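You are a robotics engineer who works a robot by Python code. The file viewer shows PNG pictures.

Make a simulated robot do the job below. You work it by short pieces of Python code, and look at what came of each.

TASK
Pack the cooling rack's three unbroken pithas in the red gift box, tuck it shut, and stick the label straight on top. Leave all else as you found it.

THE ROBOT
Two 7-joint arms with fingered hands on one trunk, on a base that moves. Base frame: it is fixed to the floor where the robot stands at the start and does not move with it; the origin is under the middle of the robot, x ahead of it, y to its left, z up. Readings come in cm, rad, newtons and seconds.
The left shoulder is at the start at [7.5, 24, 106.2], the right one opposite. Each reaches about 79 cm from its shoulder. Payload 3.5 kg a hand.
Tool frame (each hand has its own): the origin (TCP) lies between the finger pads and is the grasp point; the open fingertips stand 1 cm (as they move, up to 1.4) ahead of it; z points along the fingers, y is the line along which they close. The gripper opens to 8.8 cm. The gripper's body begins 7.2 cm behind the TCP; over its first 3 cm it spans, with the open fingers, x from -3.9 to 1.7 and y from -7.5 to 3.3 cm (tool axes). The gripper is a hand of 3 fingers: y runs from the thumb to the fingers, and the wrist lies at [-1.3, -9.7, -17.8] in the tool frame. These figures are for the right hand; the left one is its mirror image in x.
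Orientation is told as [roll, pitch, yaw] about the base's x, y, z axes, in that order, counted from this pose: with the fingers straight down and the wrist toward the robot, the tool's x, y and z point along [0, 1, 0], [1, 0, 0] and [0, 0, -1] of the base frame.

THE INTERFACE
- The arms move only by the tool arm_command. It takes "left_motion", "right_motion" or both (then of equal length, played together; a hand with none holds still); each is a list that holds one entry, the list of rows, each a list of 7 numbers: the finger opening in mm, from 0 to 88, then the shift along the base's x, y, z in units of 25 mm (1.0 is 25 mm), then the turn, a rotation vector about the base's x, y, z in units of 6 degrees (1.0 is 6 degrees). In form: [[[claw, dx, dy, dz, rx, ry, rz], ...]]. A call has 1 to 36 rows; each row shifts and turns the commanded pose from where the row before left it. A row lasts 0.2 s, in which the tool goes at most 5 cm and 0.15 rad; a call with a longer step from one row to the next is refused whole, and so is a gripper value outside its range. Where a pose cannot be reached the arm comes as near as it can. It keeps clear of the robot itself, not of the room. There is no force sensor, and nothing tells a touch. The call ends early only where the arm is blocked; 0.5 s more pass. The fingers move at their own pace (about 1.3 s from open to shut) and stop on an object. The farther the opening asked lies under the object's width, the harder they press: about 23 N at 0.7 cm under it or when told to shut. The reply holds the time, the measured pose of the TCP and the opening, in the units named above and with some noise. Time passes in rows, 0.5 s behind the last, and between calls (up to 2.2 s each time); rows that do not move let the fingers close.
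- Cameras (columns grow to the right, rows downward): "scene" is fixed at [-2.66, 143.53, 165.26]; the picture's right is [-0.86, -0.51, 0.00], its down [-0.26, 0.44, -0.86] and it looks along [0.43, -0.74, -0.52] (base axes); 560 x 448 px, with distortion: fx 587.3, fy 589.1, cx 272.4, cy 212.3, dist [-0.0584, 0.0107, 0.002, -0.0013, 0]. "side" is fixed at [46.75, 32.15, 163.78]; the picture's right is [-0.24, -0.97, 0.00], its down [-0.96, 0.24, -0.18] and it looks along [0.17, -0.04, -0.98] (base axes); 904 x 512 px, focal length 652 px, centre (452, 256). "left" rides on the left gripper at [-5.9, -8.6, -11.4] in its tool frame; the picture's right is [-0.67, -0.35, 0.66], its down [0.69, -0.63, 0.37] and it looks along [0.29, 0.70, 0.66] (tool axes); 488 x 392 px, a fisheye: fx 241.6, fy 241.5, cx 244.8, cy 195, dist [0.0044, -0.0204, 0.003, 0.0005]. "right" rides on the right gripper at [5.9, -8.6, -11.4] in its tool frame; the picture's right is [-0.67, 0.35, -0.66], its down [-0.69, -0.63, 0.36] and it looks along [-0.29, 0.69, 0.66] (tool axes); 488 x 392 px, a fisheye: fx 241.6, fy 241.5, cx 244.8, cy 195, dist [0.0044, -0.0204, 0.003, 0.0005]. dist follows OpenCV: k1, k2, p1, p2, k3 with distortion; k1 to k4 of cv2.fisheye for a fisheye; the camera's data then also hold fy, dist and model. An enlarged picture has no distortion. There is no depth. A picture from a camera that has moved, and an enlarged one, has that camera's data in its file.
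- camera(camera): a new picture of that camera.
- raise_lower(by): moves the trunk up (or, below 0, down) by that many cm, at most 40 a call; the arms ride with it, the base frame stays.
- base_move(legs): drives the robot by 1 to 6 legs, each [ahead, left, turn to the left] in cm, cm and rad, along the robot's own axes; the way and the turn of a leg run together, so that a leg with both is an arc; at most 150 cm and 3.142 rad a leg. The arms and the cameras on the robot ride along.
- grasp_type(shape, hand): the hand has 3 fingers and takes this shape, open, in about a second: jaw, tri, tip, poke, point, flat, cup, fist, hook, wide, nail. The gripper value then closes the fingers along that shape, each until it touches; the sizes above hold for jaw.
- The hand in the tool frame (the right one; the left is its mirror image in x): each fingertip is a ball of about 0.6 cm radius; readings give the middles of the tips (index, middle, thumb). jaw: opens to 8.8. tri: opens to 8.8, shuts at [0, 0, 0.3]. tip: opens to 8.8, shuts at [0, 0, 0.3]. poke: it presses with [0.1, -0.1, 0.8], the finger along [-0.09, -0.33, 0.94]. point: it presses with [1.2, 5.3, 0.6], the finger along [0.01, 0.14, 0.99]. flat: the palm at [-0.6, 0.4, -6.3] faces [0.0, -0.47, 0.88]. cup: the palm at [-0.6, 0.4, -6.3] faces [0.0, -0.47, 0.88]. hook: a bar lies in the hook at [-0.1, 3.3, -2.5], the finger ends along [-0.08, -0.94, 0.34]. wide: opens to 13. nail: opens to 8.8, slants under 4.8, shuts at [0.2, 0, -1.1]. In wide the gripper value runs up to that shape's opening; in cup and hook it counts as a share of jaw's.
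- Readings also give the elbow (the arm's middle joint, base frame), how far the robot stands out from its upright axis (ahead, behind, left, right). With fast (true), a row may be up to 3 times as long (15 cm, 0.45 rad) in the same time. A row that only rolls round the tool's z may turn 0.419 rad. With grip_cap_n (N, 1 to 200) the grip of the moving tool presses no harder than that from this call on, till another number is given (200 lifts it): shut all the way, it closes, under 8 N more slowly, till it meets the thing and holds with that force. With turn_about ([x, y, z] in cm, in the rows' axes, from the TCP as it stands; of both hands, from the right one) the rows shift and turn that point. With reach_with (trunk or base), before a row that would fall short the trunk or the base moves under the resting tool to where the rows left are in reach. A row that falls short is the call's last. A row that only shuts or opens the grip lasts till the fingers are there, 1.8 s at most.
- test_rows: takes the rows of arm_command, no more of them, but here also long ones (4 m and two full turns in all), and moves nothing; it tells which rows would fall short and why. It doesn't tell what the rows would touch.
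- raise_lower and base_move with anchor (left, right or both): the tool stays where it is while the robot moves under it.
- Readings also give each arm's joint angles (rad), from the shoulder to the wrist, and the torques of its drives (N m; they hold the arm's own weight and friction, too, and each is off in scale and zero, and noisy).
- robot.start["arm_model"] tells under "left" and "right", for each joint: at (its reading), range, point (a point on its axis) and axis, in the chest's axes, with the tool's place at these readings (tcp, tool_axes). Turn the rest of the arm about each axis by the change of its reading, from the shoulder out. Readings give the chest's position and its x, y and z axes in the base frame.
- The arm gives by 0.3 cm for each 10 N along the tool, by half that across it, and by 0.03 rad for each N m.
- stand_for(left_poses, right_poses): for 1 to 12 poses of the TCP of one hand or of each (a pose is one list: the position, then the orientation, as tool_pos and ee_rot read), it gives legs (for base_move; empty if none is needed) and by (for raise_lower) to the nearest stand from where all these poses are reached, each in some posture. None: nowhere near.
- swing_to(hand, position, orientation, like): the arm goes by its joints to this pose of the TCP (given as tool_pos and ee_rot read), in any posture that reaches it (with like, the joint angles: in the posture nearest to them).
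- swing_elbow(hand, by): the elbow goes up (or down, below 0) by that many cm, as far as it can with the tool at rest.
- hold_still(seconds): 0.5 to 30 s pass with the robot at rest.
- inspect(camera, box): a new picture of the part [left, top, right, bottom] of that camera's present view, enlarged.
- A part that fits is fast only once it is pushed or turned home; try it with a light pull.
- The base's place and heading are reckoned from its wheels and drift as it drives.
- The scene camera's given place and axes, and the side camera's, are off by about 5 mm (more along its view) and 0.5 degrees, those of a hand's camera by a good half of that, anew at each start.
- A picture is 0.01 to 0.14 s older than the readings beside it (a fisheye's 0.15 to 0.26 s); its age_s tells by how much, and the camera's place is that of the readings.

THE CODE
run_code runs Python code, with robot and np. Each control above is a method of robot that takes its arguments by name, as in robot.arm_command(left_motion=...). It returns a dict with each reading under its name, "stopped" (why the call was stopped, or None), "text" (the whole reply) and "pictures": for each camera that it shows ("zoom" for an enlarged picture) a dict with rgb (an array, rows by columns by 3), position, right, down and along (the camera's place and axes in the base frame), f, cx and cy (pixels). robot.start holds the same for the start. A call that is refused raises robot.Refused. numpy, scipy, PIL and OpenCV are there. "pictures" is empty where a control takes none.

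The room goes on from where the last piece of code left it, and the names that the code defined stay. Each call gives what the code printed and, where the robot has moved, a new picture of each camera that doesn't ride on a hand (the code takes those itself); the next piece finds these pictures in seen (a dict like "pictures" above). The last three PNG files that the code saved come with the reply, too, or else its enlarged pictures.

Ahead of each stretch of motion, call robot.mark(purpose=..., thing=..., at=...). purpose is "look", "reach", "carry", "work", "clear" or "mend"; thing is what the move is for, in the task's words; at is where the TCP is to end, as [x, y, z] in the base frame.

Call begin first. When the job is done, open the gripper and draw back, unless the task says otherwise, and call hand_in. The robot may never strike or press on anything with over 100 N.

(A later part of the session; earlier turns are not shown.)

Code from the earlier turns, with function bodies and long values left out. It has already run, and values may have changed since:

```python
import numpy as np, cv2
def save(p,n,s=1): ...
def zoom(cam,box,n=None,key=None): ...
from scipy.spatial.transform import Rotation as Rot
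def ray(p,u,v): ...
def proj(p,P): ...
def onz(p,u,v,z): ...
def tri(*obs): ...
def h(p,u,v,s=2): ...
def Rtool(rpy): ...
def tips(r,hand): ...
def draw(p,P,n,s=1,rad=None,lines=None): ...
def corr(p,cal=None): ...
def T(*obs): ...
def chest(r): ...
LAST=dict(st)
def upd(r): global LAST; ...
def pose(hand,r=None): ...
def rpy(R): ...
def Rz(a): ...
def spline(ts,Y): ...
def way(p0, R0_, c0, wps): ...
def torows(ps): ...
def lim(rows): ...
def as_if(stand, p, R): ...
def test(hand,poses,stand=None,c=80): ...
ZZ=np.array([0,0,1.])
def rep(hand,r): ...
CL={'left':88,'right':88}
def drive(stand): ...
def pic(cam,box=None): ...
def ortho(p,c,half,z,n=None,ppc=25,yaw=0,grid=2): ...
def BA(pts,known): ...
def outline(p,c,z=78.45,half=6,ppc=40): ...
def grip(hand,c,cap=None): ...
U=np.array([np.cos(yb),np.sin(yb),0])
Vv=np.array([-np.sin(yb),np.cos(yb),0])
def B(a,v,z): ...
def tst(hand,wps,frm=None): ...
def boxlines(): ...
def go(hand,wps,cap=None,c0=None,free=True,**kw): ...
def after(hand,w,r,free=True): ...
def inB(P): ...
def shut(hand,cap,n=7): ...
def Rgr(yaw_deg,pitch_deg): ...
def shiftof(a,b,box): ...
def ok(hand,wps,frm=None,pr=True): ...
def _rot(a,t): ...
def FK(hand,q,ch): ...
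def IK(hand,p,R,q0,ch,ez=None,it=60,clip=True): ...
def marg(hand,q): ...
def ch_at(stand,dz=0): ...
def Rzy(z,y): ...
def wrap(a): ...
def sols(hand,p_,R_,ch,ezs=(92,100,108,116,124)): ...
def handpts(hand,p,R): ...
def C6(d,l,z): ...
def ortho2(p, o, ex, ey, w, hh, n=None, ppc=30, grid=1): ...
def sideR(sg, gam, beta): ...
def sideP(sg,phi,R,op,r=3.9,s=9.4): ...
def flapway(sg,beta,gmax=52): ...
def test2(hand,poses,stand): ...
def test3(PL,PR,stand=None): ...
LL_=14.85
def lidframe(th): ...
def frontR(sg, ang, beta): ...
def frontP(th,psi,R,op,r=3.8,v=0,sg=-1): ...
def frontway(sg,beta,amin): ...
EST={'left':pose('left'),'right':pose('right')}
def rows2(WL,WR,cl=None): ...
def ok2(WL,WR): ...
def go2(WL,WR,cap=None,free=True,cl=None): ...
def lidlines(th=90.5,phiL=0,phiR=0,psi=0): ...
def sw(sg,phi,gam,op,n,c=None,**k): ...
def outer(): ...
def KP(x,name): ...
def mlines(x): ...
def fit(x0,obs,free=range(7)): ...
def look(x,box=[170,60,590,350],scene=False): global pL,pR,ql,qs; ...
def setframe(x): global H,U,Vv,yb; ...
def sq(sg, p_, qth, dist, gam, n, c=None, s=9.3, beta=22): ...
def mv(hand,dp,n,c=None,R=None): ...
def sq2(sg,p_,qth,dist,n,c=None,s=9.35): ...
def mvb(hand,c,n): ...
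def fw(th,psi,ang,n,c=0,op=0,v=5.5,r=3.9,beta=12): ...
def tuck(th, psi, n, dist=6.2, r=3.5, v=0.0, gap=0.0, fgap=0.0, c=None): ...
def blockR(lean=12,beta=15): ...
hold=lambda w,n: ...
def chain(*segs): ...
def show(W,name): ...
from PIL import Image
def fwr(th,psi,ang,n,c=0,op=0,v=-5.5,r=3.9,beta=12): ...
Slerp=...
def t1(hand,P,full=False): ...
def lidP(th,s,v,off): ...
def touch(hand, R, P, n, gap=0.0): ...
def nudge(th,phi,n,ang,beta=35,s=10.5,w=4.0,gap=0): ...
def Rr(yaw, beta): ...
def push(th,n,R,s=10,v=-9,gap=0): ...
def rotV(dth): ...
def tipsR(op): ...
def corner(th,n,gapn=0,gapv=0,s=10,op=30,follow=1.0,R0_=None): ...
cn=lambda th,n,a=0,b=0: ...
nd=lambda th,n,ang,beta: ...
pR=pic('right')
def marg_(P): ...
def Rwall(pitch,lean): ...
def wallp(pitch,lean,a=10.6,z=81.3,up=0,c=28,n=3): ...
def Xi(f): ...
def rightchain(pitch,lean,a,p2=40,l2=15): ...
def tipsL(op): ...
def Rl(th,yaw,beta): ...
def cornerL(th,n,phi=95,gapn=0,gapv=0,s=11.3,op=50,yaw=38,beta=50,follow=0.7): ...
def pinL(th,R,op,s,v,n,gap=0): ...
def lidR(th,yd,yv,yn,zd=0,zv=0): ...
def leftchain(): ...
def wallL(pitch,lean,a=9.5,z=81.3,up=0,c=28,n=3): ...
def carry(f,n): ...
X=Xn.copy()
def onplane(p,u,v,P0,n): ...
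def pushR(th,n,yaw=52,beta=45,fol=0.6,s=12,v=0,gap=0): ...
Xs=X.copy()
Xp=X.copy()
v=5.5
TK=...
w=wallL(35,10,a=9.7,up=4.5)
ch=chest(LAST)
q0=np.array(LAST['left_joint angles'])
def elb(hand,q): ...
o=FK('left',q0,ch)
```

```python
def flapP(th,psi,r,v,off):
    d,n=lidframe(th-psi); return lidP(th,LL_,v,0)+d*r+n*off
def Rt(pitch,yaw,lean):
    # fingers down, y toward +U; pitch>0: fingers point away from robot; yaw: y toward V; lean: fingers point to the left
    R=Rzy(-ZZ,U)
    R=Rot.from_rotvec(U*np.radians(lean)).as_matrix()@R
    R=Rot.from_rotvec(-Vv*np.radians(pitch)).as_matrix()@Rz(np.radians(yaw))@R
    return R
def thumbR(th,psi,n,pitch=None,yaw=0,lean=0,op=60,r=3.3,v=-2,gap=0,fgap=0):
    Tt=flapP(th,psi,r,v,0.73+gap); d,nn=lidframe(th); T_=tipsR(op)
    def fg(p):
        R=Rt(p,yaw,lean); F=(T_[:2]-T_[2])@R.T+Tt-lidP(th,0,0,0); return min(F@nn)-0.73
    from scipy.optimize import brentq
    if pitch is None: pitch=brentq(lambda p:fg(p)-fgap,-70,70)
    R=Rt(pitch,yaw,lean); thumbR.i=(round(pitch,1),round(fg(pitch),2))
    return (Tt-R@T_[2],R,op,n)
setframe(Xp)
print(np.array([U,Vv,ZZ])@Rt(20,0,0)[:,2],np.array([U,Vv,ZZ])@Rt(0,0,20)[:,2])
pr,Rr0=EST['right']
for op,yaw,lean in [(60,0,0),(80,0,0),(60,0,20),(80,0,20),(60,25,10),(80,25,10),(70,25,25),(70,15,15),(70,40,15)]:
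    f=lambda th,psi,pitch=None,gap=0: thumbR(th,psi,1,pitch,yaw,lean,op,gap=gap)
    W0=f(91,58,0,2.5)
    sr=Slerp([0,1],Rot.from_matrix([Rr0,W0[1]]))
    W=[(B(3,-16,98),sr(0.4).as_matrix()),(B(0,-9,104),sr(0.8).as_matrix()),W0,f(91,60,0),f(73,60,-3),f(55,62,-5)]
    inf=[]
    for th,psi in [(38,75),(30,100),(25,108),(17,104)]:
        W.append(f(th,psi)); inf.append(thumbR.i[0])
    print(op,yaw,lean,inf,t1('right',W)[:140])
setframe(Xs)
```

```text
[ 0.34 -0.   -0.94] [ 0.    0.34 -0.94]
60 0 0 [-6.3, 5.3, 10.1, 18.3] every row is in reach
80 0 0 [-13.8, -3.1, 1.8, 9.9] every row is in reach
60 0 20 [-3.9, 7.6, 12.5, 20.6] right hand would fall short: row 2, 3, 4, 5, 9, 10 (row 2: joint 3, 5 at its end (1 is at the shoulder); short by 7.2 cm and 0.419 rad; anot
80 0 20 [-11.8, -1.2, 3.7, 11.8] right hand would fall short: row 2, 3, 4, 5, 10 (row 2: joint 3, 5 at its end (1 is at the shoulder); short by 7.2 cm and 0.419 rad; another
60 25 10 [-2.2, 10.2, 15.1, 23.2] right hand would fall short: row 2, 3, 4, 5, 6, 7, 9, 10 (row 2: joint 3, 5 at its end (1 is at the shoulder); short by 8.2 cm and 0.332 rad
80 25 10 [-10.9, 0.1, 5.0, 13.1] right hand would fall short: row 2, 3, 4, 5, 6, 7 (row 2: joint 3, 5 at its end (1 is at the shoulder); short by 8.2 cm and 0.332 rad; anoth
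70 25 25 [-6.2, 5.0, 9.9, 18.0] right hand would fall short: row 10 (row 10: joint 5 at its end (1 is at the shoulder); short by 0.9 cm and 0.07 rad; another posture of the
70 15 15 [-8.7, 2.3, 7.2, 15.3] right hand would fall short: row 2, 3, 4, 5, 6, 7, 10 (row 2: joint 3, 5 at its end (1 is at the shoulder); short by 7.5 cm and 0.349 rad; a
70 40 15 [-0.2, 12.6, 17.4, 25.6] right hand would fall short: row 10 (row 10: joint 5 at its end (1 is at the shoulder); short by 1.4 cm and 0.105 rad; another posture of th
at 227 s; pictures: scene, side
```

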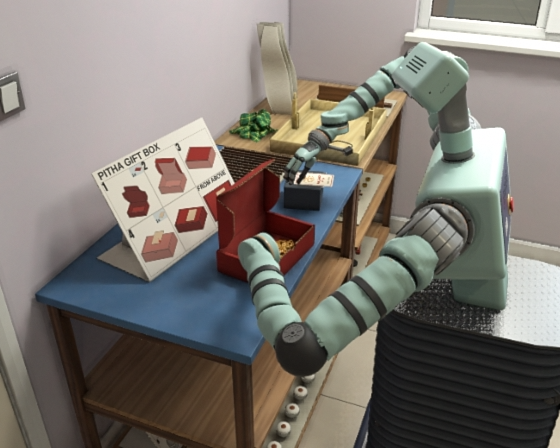

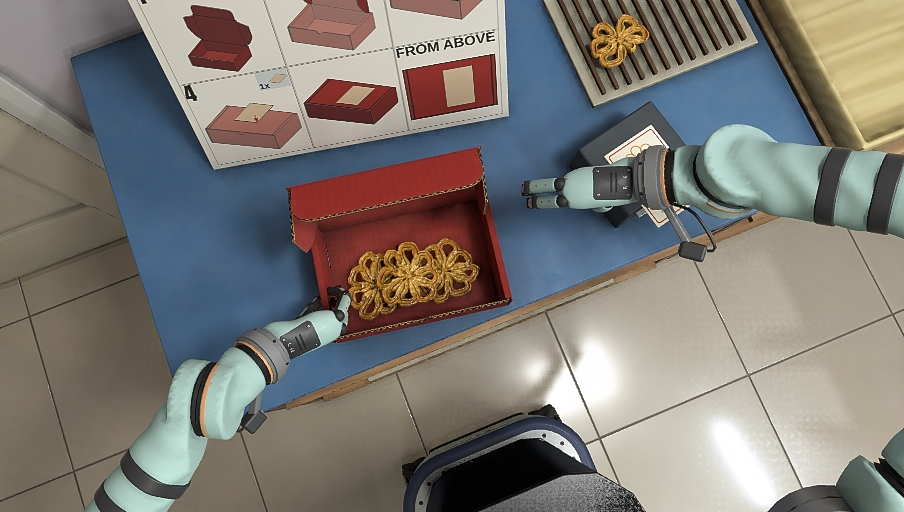

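```python
setframe(Xp)
OP=68
pr,Rr0=EST['right']; pl,Rl0=EST['left']
W0=thumbR(91,57,5,0,op=OP,r=4.2,v=-1,gap=2.2)
sr=Slerp([0,1],Rot.from_matrix([Rr0,W0[1]]))
WR=[(B(3.5,-17,98),sr(0.4).as_matrix(),45,6),(B(0,-9.5,104),sr(0.8).as_matrix(),62,6),W0]
Rl1=Rz(np.radians(5))@Rl0
WL=[(pl+np.array([0.3,0,0]),Rl1,0,6),(pl+np.array([0.3,0,0]),Rl1,0,11)]
assert ok2(WL,WR)
robot.mark(purpose='reach',thing='front flap of the gift box',at=[float(x) for x in W0[0]])
go2(WL,WR,cap=20)
X=Xp.copy()
print('L tips',[inB(t) for t in tips(LAST,'left')],'R tips',[inB(t) for t in tips(LAST,'right')])
look(X,[240,90,560,360],scene=False)
```

```text
(17, np.float64(0.07), np.float64(0.021)) (17, np.float64(2.35), np.float64(0.117)) right hand would fall short: row 5, 6, 7, 8 (row 5: joint 3 at its end (1 is at the shoulder); short by 0.5 cm and 0.035 rad; another posture of the arm reaches the last 
Traceback (most recent call last):
  File "code123", line 9, in <module>
    assert ok2(WL,WR)
           ~~~^^^^^^^
AssertionError
at 227 s; pictures: scene, side
```

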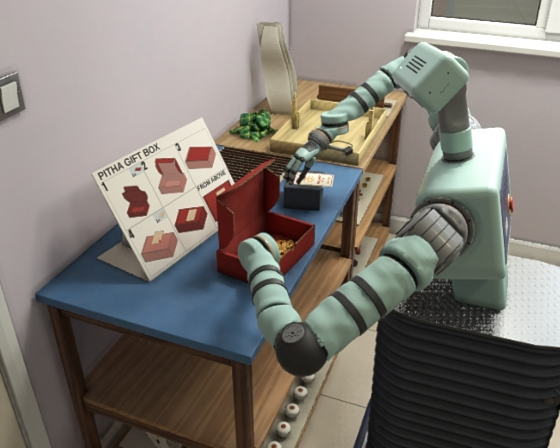

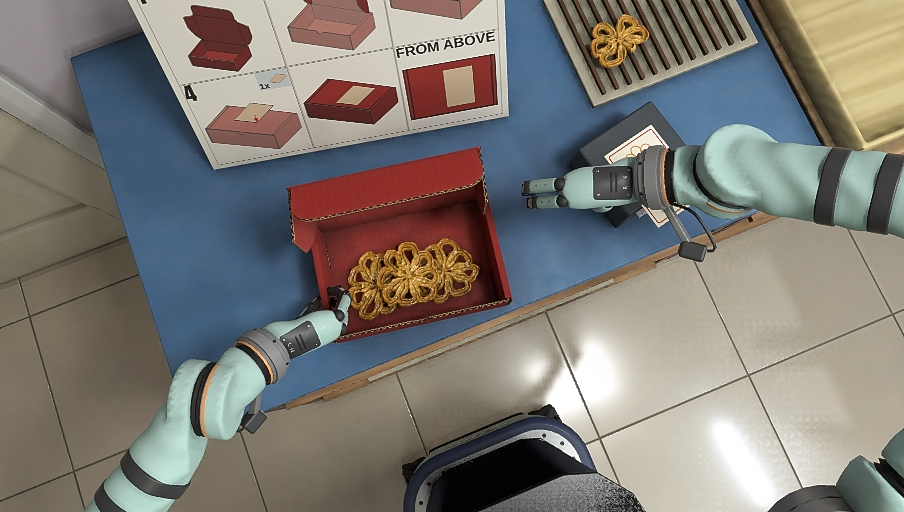

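```python
def closing(v=-1):
    out=[]
    for th,psi,pitch in [(91,58,0),(75,60,-2),(58,62,-5),(44,68,-7),(36,80,None),(30,100,None),(25,108,None),(17,104,None)]:
        rel=(33-(th-psi))-(0 if pitch is None else pitch)-(0 if pitch is not None else {36:-5,30:3,25:8,17:16}[th])
        r=4.2-0.6*np.radians(rel)
        out.append(thumbR(th,psi,3,pitch,op=OP,r=r,v=v,fgap=0.15)); 
    return out
def tfull(hand,wps,tail):
    ps=way(*EST[hand],CL[hand],wps); rows=torows(list(ps)+[(w[0],w[1],w[2]) for w in tail])
    t=robot.test_rows(**{hand+'_motion':[rows]})['text'].split('\n')[0]
    return lim(torows(ps)),t[:170]
CLs=closing()
for nm,(p1,f1,l1),(p2,f2,l2) in [('a',(B(5,-17,94),0.5,0),(B(2,-12,102.5),0.9,0)),('b',(B(4,-17,96),0.4,-10),(B(0,-9.5,104),0.8,-8)),('c',(B(6,-16.5,95),0.4,-8),(B(2,-10.5,103),0.85,-5)),('d',(B(1,-17,96),0.4,0),(B(-1,-10.5,103),0.8,0))]:
    L_=lambda l: Rot.from_rotvec(U*np.radians(l)).as_matrix()
    WR=[(p1,L_(l1)@sr(f1).as_matrix(),45,7),(p2,L_(l2)@sr(f2).as_matrix(),62,7),W0]
    print(nm,tfull('right',WR,CLs))
```

```text
a ((19, np.float64(3.22), np.float64(0.128)), 'every row is in reach')
b ((19, np.float64(2.34), np.float64(0.11)), 'every row is in reach')
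c ((19, np.float64(2.79), np.float64(0.108)), 'every row is in reach')
d ((19, np.float64(2.53), np.float64(0.102)), 'right hand would fall short: row 8 (row 8: joint 3, 5 at its end (1 is at the shoulder); short by 1.2 cm and 0.07 rad; another posture of the arm reaches the last pose; w')
at 227 s; pictures: scene, side
```

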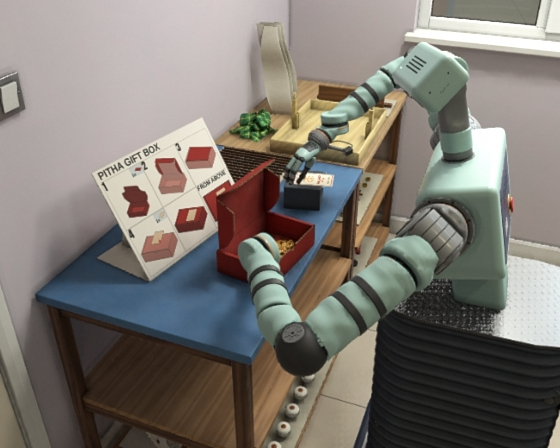

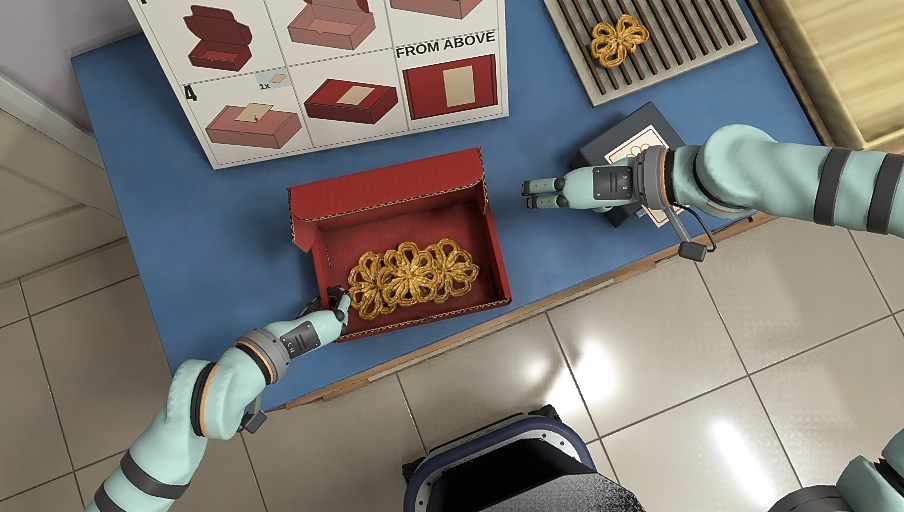

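```python
WR=[(B(4.5,-17.3,96.5),L_(-10)@sr(0.4).as_matrix(),45,7),(B(0.5,-10,104),L_(-8)@sr(0.8).as_matrix(),62,7),W0]
WL=[(pl+np.array([0.3,0,0]),Rl1,0,7),(pl+np.array([0.3,0,0]),Rl1,0,12)]
assert ok2(WL,WR)
robot.mark(purpose='reach',thing='front flap of the gift box',at=[float(x) for x in W0[0]])
go2(WL,WR,cap=20)
X=Xp.copy()
print('L tips',[inB(t) for t in tips(LAST,'left')],'R tips',[inB(t) for t in tips(LAST,'right')])
look(X,[240,90,560,360],scene=False)
```

```text
(19, np.float64(0.06), np.float64(0.019)) (19, np.float64(2.5), np.float64(0.11)) right hand would fall short: row 5, 6, 7 (row 5: joint 3 at its end (1 is at the shoulder); short by 1.2 cm and 0.105 rad; another posture of the arm reaches the last pos
Traceback (most recent call last):
  File "code125", line 3, in <module>
    assert ok2(WL,WR)
           ~~~^^^^^^^
AssertionError
at 227 s; pictures: scene, side
```

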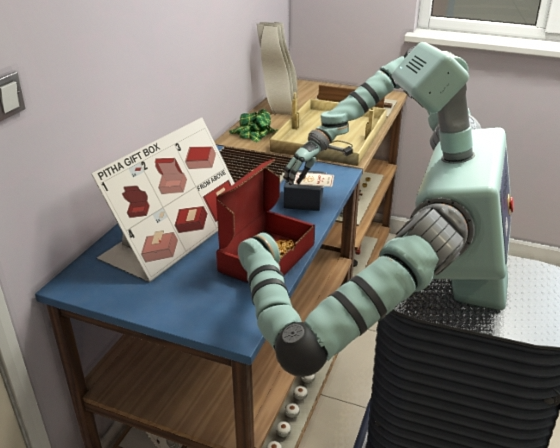

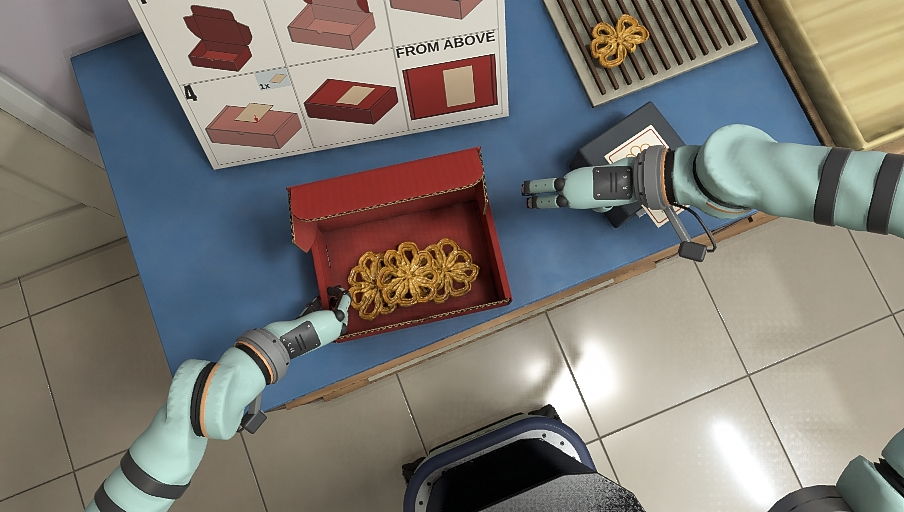

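```python
ch=chest(LAST); q0=np.array(LAST['right_joint angles'])
sols('right',W0[0],W0[1],ch,ezs=(108,116,122))
def qpath(hand,q0,q1,fs):
    out=[]
    for f in fs:
        o=FK(hand,q0+(q1-q0)*f,ch); out.append((o[0],o[1]))
    return out
r_=IK('right',W0[0],W0[1],np.array([2.0,0.95,-1.4,1.6,-2.1,1.45,-2.4]),ch,ez=118); print(r_)
q1=np.array(r_[0] if isinstance(r_,tuple) else r_)
P_=qpath('right',q0,q1,[0,0.17,0.33,0.5,0.67,0.83,1])
for f,(p,R) in zip([0,0.17,0.33,0.5,0.67,0.83,1],P_): print(f,inB(p),'z',np.array([U,Vv,ZZ])@R[:,2],'y',np.array([U,Vv,ZZ])@R[:,1], 'slerp z',np.array([U,Vv,ZZ])@sr(f).as_matrix()[:,2])
```

```text
ez108 q1-4 [ 1.75  0.5  -0.8   1.36] A [-3.08  2.18 -2.86] m-0.22 | B [ 1.59 -2.18  1.81] m0.68
   ez116 q1-4 [ 2.02  0.66 -1.28  1.37] A [-2.47  1.77 -2.47] m0.39 | B [ 1.76 -1.77  1.76] m0.95
   ez122 q1-4 [ 2.26  0.68 -1.69  1.37] A [-2.06  1.44 -2.28] m0.71 | B [ 1.91 -1.44  1.68] m0.71
(array([ 2.09,  0.68, -1.41,  1.37, -2.34,  1.66, -2.4 ]), array([[ 21.02,  11.24, 105.56],
       [ 24.19,   5.77, 107.89],
       [ 32.65,   4.95, 110.94],
       [ 52.7 ,   5.93, 118.  ],
       [ 57.93,  13.85, 119.4 ],
       [ 63.53,  32.44, 120.29],
       [ 66.83,  32.72, 115.91]]), True)
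0 [  8.59 -18.07  90.58] z [ 0.27  0.33 -0.91] y [0.23 0.89 0.39] slerp z [ 0.26  0.33 -0.91]
0.17 [  0.27 -16.09  93.98] z [ 0.42  0.21 -0.88] y [0.41 0.82 0.39] slerp z [ 0.25  0.25 -0.93]
0.33 [ -5.4  -13.94  97.57] z [ 0.5   0.11 -0.86] y [0.57 0.71 0.42] slerp z [ 0.23  0.19 -0.96]
0.5 [ -8.81 -11.38 100.76] z [ 0.5   0.02 -0.86] y [0.72 0.54 0.43] slerp z [ 0.19  0.12 -0.97]
0.67 [ -9.43  -8.44 102.6 ] z [ 0.42 -0.03 -0.91] y [0.86 0.34 0.38] slerp z [ 0.14  0.07 -0.99]
0.83 [ -7.47  -5.17 102.97] z [ 0.26 -0.04 -0.97] y [0.96 0.16 0.25] slerp z [ 0.07  0.03 -1.  ]
1 [ -2.71  -1.08 102.52] z [ 0.  0. -1.] y [1. 0. 0.] slerp z [-0. -0. -1.]
at 227 s; pictures: none, as the robot has not moved
```

```python
P_=qpath('right',q0,q1,[0.25,0.6])
rng=np.random.default_rng(0)
for nm,(p1,p2) in [('j',(B(-1,-16,96),B(-5,-9.5,102.8))),('k',(B(1.5,-16.5,96),B(-2.5,-10.5,103)))]:
  for i in range(3):
    e=lambda: Rot.from_rotvec(rng.normal(0,0.02,3)*(i>0)).as_matrix()
    WR=[(p1+rng.normal(0,0.4,3)*(i>0),e()@P_[0][1],45,6),(p2,e()@P_[1][1],62,6),(W0[0],W0[1],OP,7)]
    print(nm,tfull('right',WR,CLs), ok2(WL,WR))
```

```text
(19, np.float64(0.06), np.float64(0.019)) (19, np.float64(2.46), np.float64(0.123)) every row is in reach
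j ((19, np.float64(2.46), np.float64(0.123)), 'every row is in reach') True
(19, np.float64(0.06), np.float64(0.019)) (19, np.float64(2.33), np.float64(0.125)) every row is in reach
j ((19, np.float64(2.33), np.float64(0.125)), 'every row is in reach') True
(19, np.float64(0.06), np.float64(0.019)) (19, np.float64(2.51), np.float64(0.121)) every row is in reach
j ((19, np.float64(2.51), np.float64(0.121)), 'every row is in reach') True
(19, np.float64(0.06), np.float64(0.019)) (19, np.float64(2.03), np.float64(0.123)) every row is in reach
k ((19, np.float64(2.03), np.float64(0.123)), 'every row is in reach') True
(19, np.float64(0.06), np.float64(0.019)) (19, np.float64(2.0), np.float64(0.121)) every row is in reach
k ((19, np.float64(2.0), np.float64(0.121)), 'every row is in reach') True
(19, np.float64(0.06), np.float64(0.019)) (19, np.float64(2.08), np.float64(0.127)) every row is in reach
k ((19, np.float64(2.08), np.float64(0.127)), 'every row is in reach') True
at 227 s; pictures: scene, side
```

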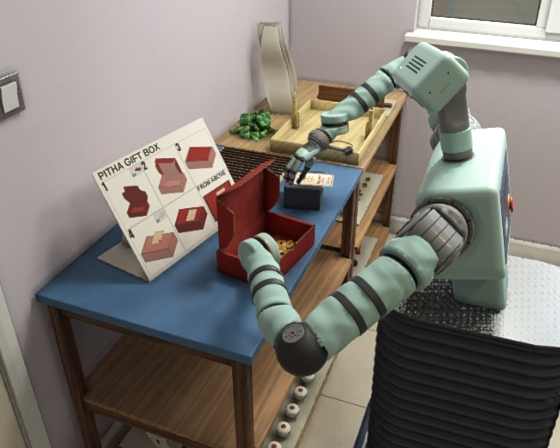

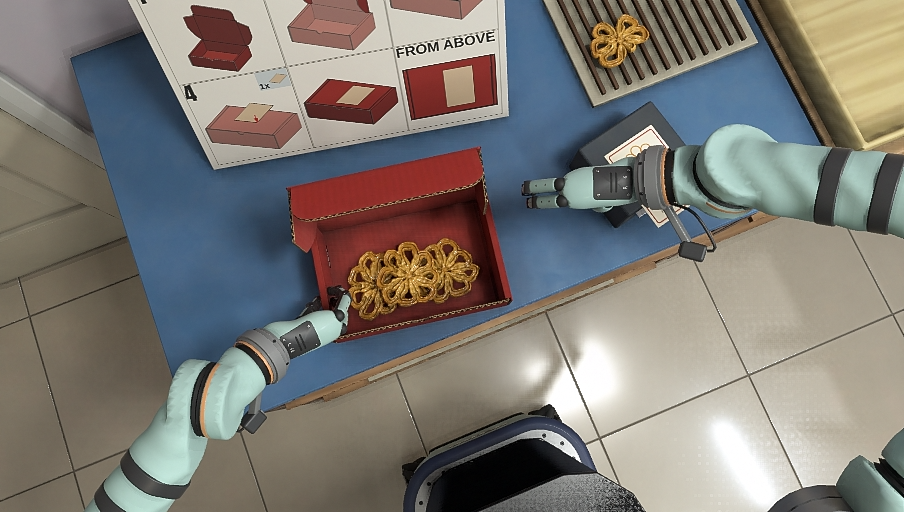

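```python
WR=[(B(1.5,-16.7,96.3),P_[0][1],45,6),(B(-2.5,-10.5,103.2),P_[1][1],62,6),(W0[0],W0[1],OP,7)]
assert ok2(WL,WR)
robot.mark(purpose='reach',thing='front flap of the gift box',at=[float(x) for x in W0[0]])
go2(WL,WR,cap=20)
X=Xp.copy()
print('L tips',[inB(t) for t in tips(LAST,'left')],'R tips',[inB(t) for t in tips(LAST,'right')])
look(X,[240,90,560,360],scene=False)
```

```text
(19, np.float64(0.06), np.float64(0.019)) (19, np.float64(2.03), np.float64(0.123)) every row is in reach
left stopped None pos [59.91 45.58 81.48] err [-0.07 -0.07 -0.02] roterr [-0.08 -0.17  0.26] w 0.0 q [ 0.83  1.07 -0.72  2.09 -2.2   0.79  2.19]
right stopped None pos [ 73.02  34.48 102.41] err [-0.08 -0.04 -0.09] roterr [-0.07  0.11  0.16] w 6.63 q [ 2.27  0.7  -1.68  1.39 -2.07  1.45 -2.28]
L tips [array([ 9.8 , 10.6 , 81.03]), array([ 8.5 , 10.67, 81.85]), array([ 9.72, 11.63, 81.14])] R tips [array([ -6.55,  -0.55, 102.11]), array([ -6.62,  -2.01, 102.09]), array([  1.41,  -1.15, 102.22])]
at 232 s; pictures: scene, side, a.png, b.png, c.png
```

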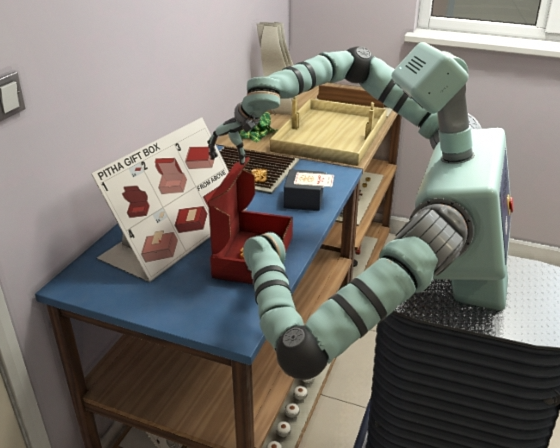

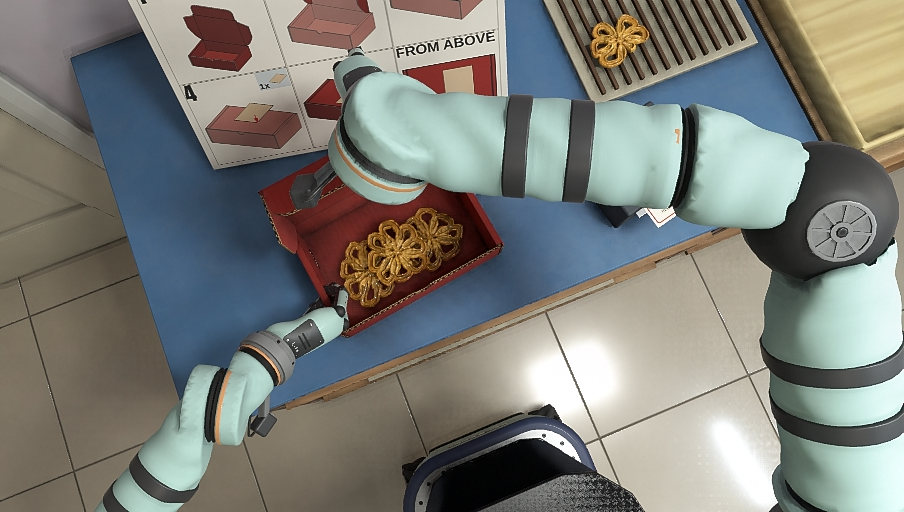

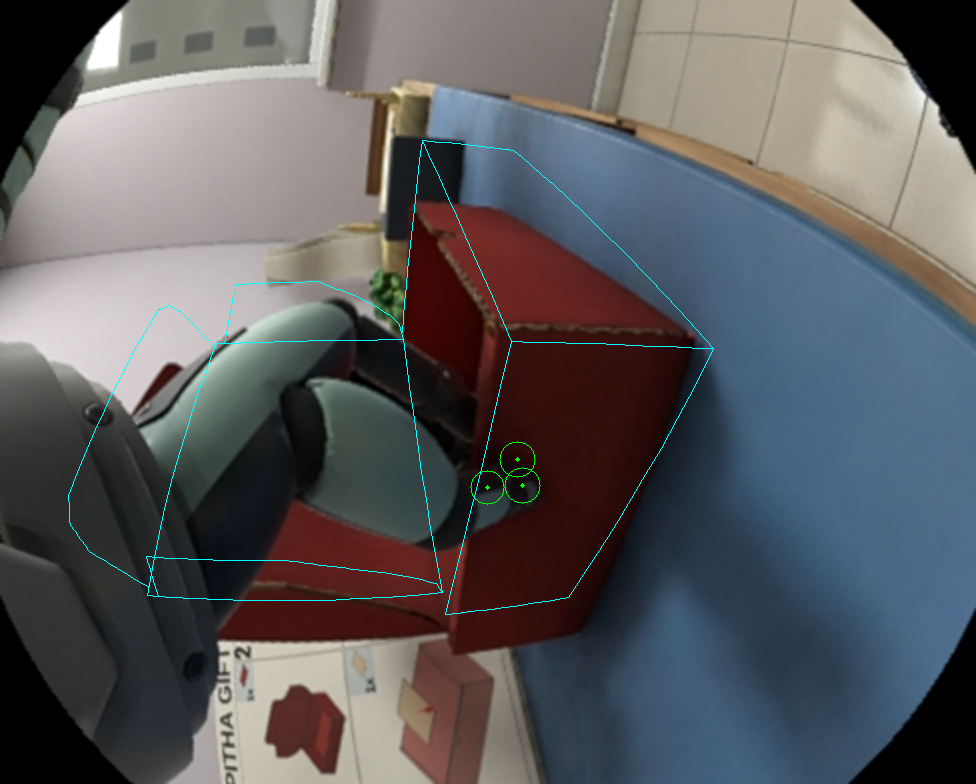

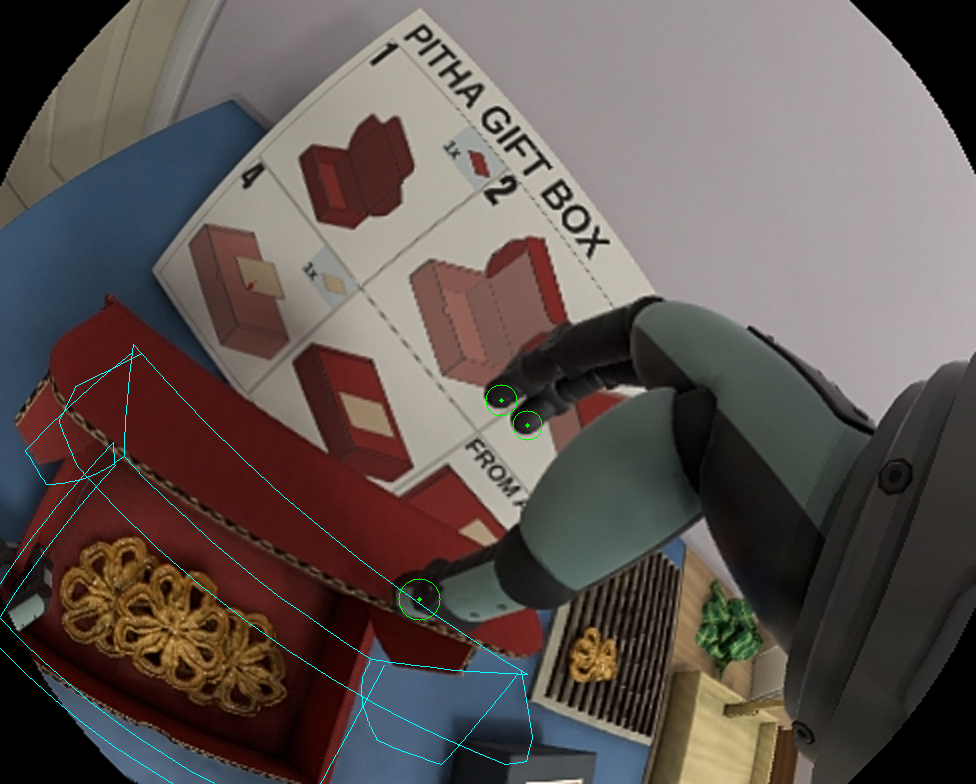

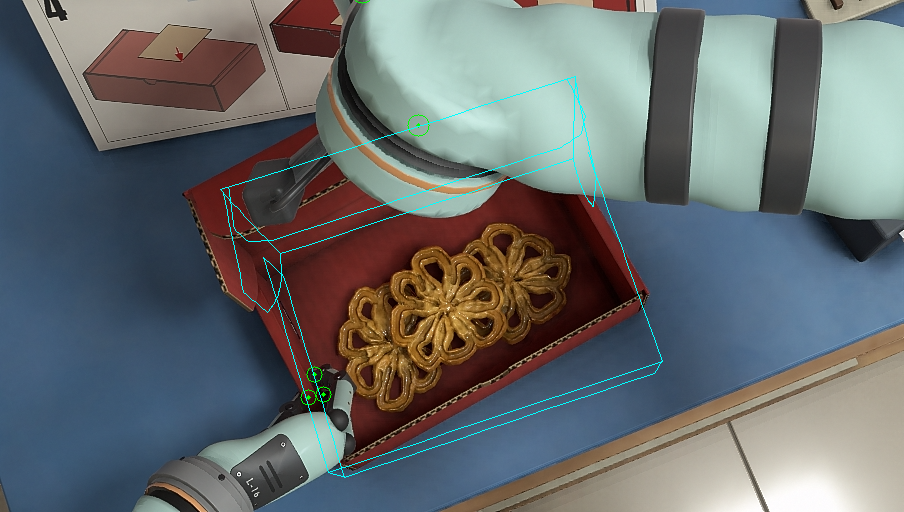

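```python
q1=pic('side',[285,215,385,345]); q3=pic('left',[190,140,370,340]); q4=pic('right',[0,190,130,340])
Image.fromarray(q1['rgb']).save('a.png');Image.fromarray(q3['rgb']).resize((q3['rgb'].shape[1]*2,q3['rgb'].shape[0]*2),Image.LANCZOS).save('b.png');Image.fromarray(q4['rgb']).resize((q4['rgb'].shape[1]*2,q4['rgb'].shape[0]*2),Image.LANCZOS).save('c.png')
print(LAST['left_fingertips'],LAST['left_width'])
```

```text
[[-0.5, 0.35, 0.26], [1.03, 0.42, 0.35], [-0.28, -0.65, 0.1]] 0.0
at 232 s; pictures: a.png, b.png, c.png
```

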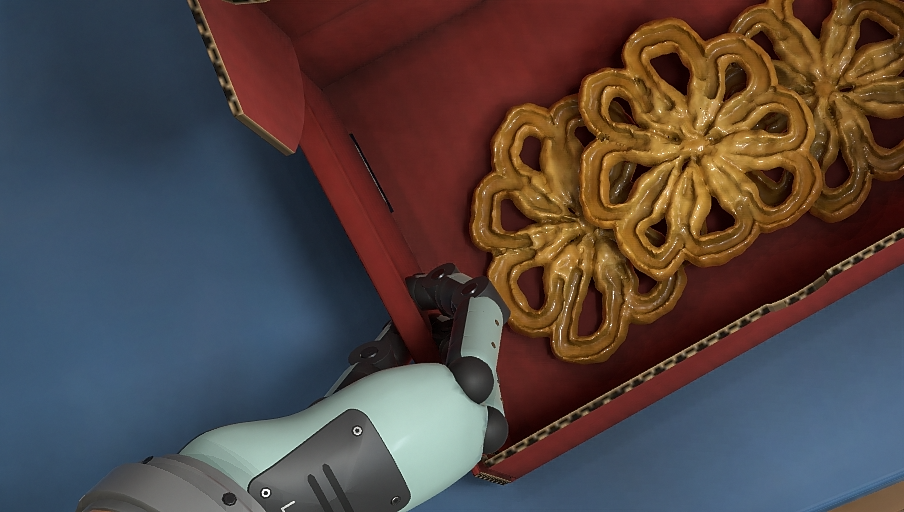

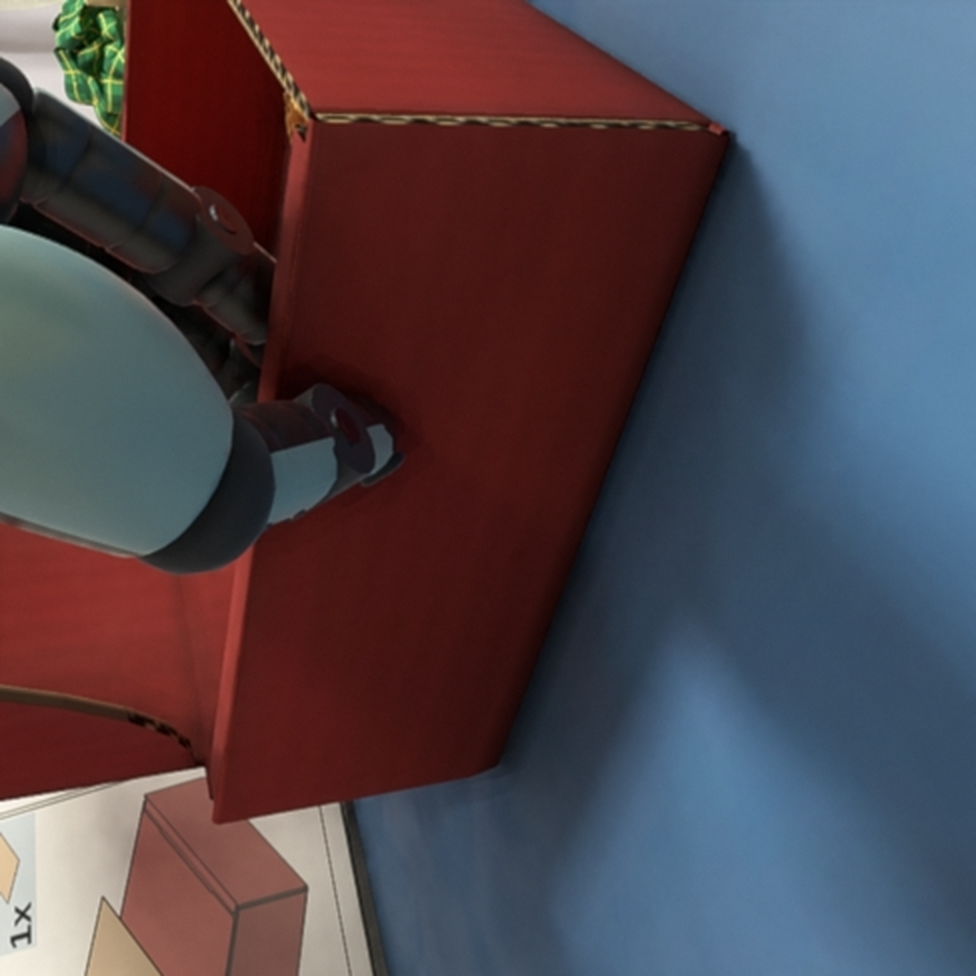

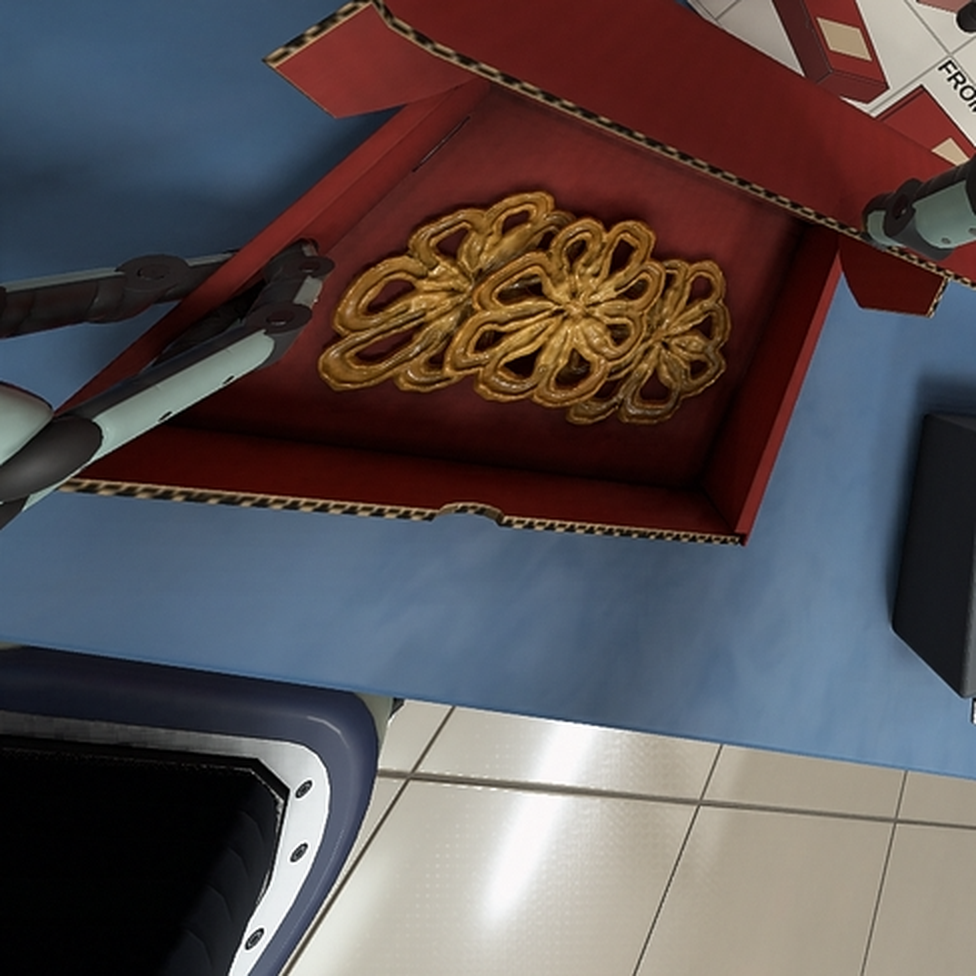

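```python
robot.mark(purpose='mend',thing='ease the hold on the box wall',at=[float(x) for x in EST['left'][0]])
shut('left',6,n=3)
look(X,[240,90,560,360],scene=True)
Image.fromarray(ql['rgb']).save('c.png');Image.fromarray(pR['rgb']).resize((976,784),Image.LANCZOS).save('b.png');Image.fromarray(qs['rgb']).resize((1120,890),Image.LANCZOS).save('a.png')
```

```text
shut 232.8 None 0.1 [[-0.56, 0.42, 0.33], [0.88, 0.41, 0.32], [-0.18, -0.77, 0.19]] [59.92, 45.59, 81.48]
at 233 s; pictures: scene, side, c.png, b.png, a.png
```

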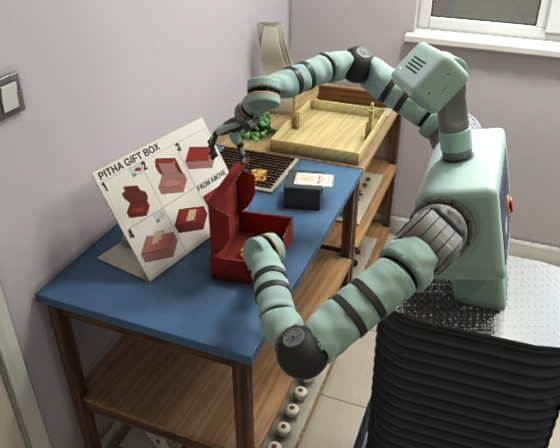

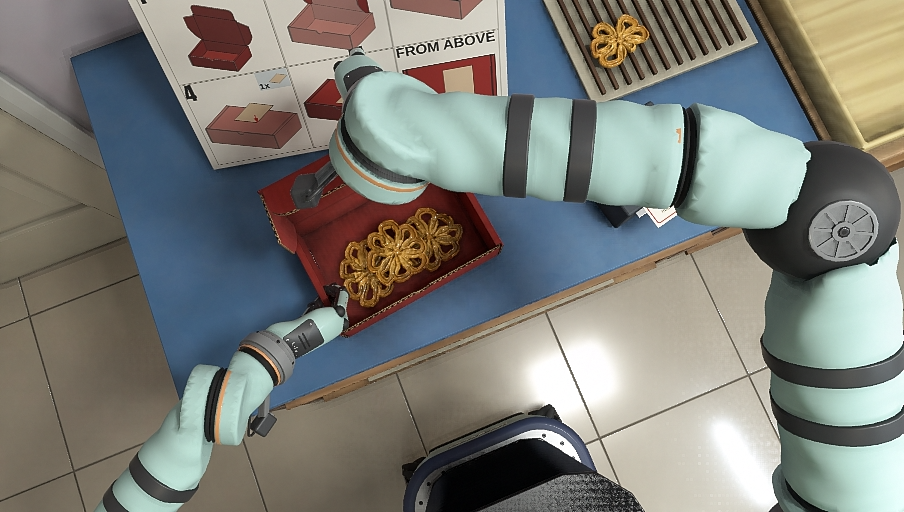

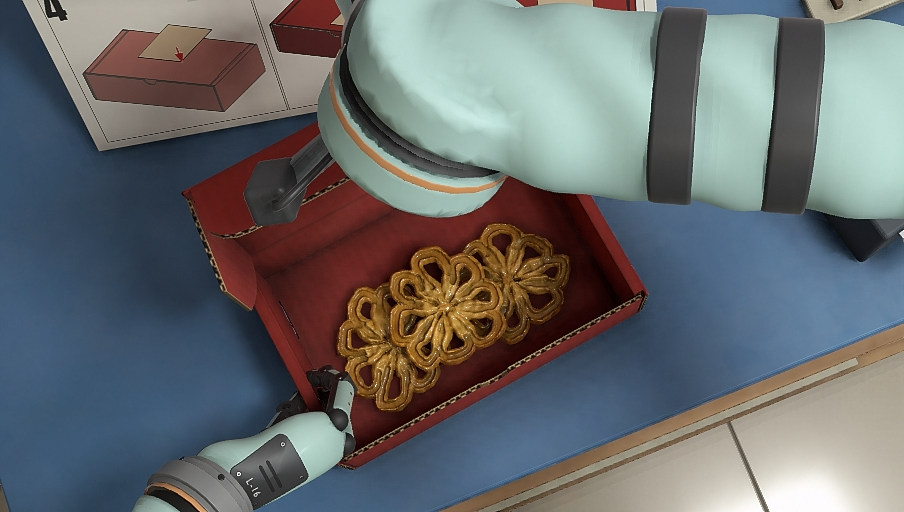

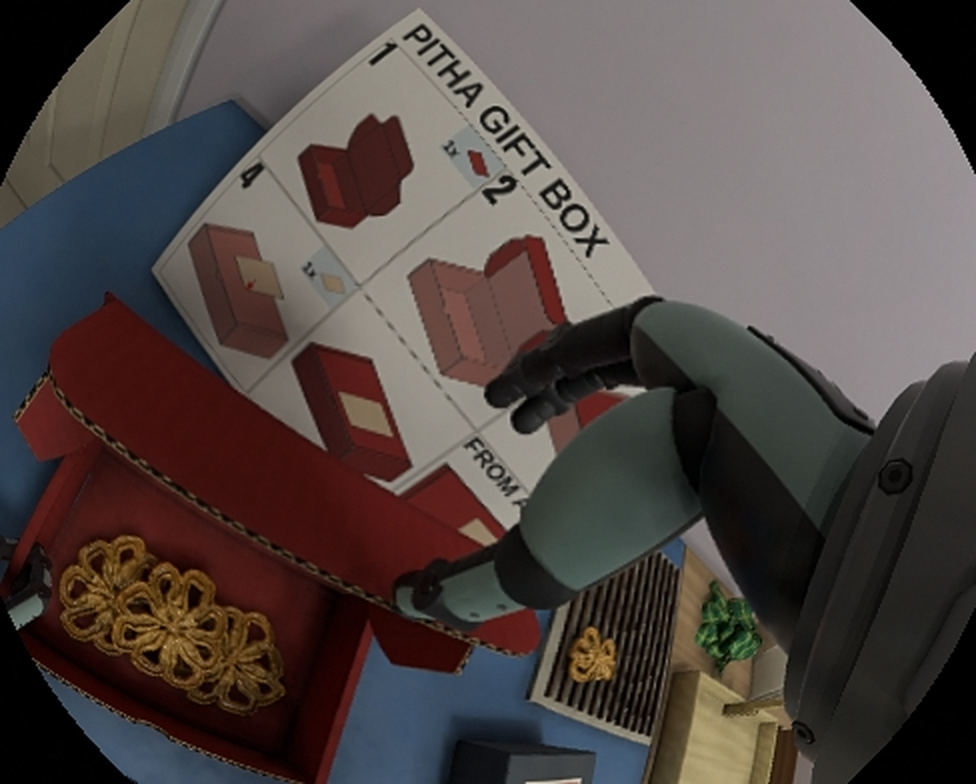

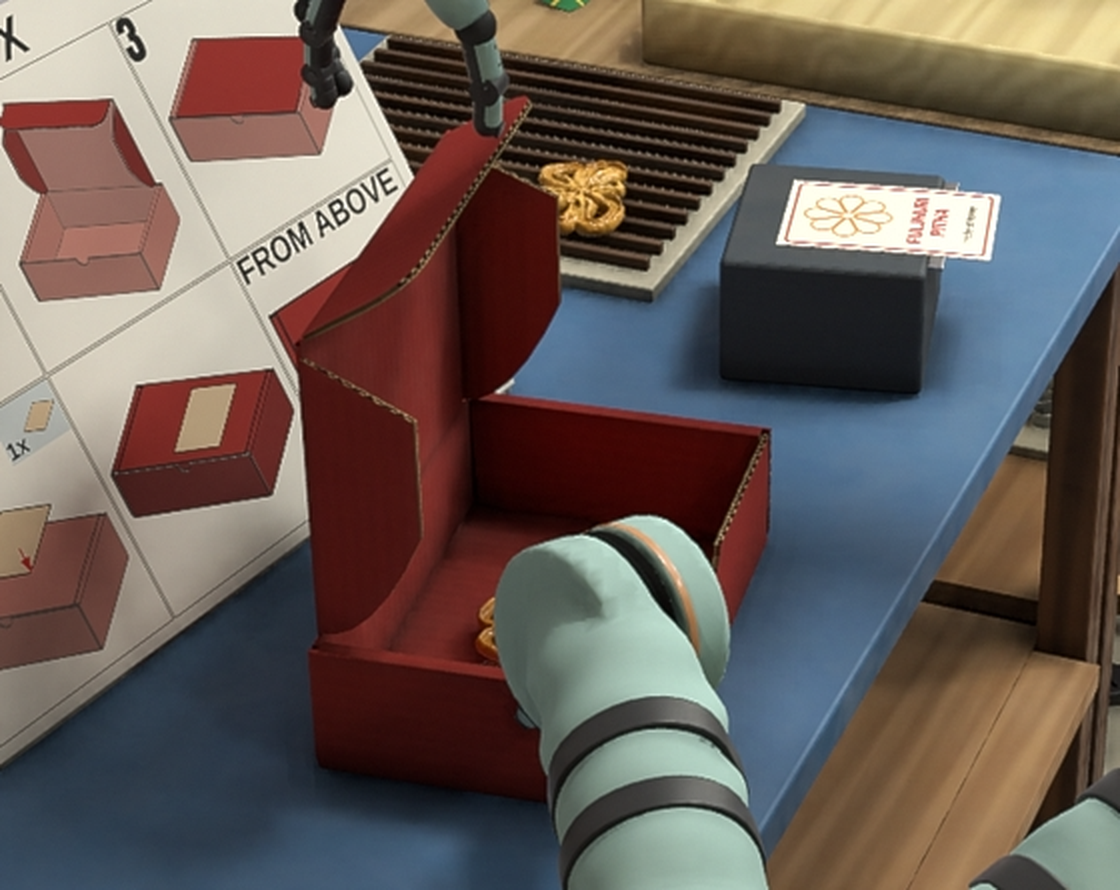

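```python
upd(robot.arm_command(left_motion=[[[6,0,0,0,0,0,0]]*3],grip_cap_n=5)); CL['left']=6
print(LAST['left_fingertips'],LAST['left_width'])
look(X,[240,90,560,360],scene=True)
q3=pic('left',[190,140,370,340])
Image.fromarray(q3['rgb']).resize((976,976),Image.LANCZOS).save('b.png')
Image.fromarray(ql['rgb']).save('c.png');Image.fromarray(qs['rgb']).resize((1120,890),Image.LANCZOS).save('a.png')
```

```text
[[-0.68, 0.66, 0.39], [0.9, 0.54, 0.36], [-0.18, -1.01, 0.23]] 0.46
at 234 s; pictures: scene, side, b.png, c.png, a.png
```

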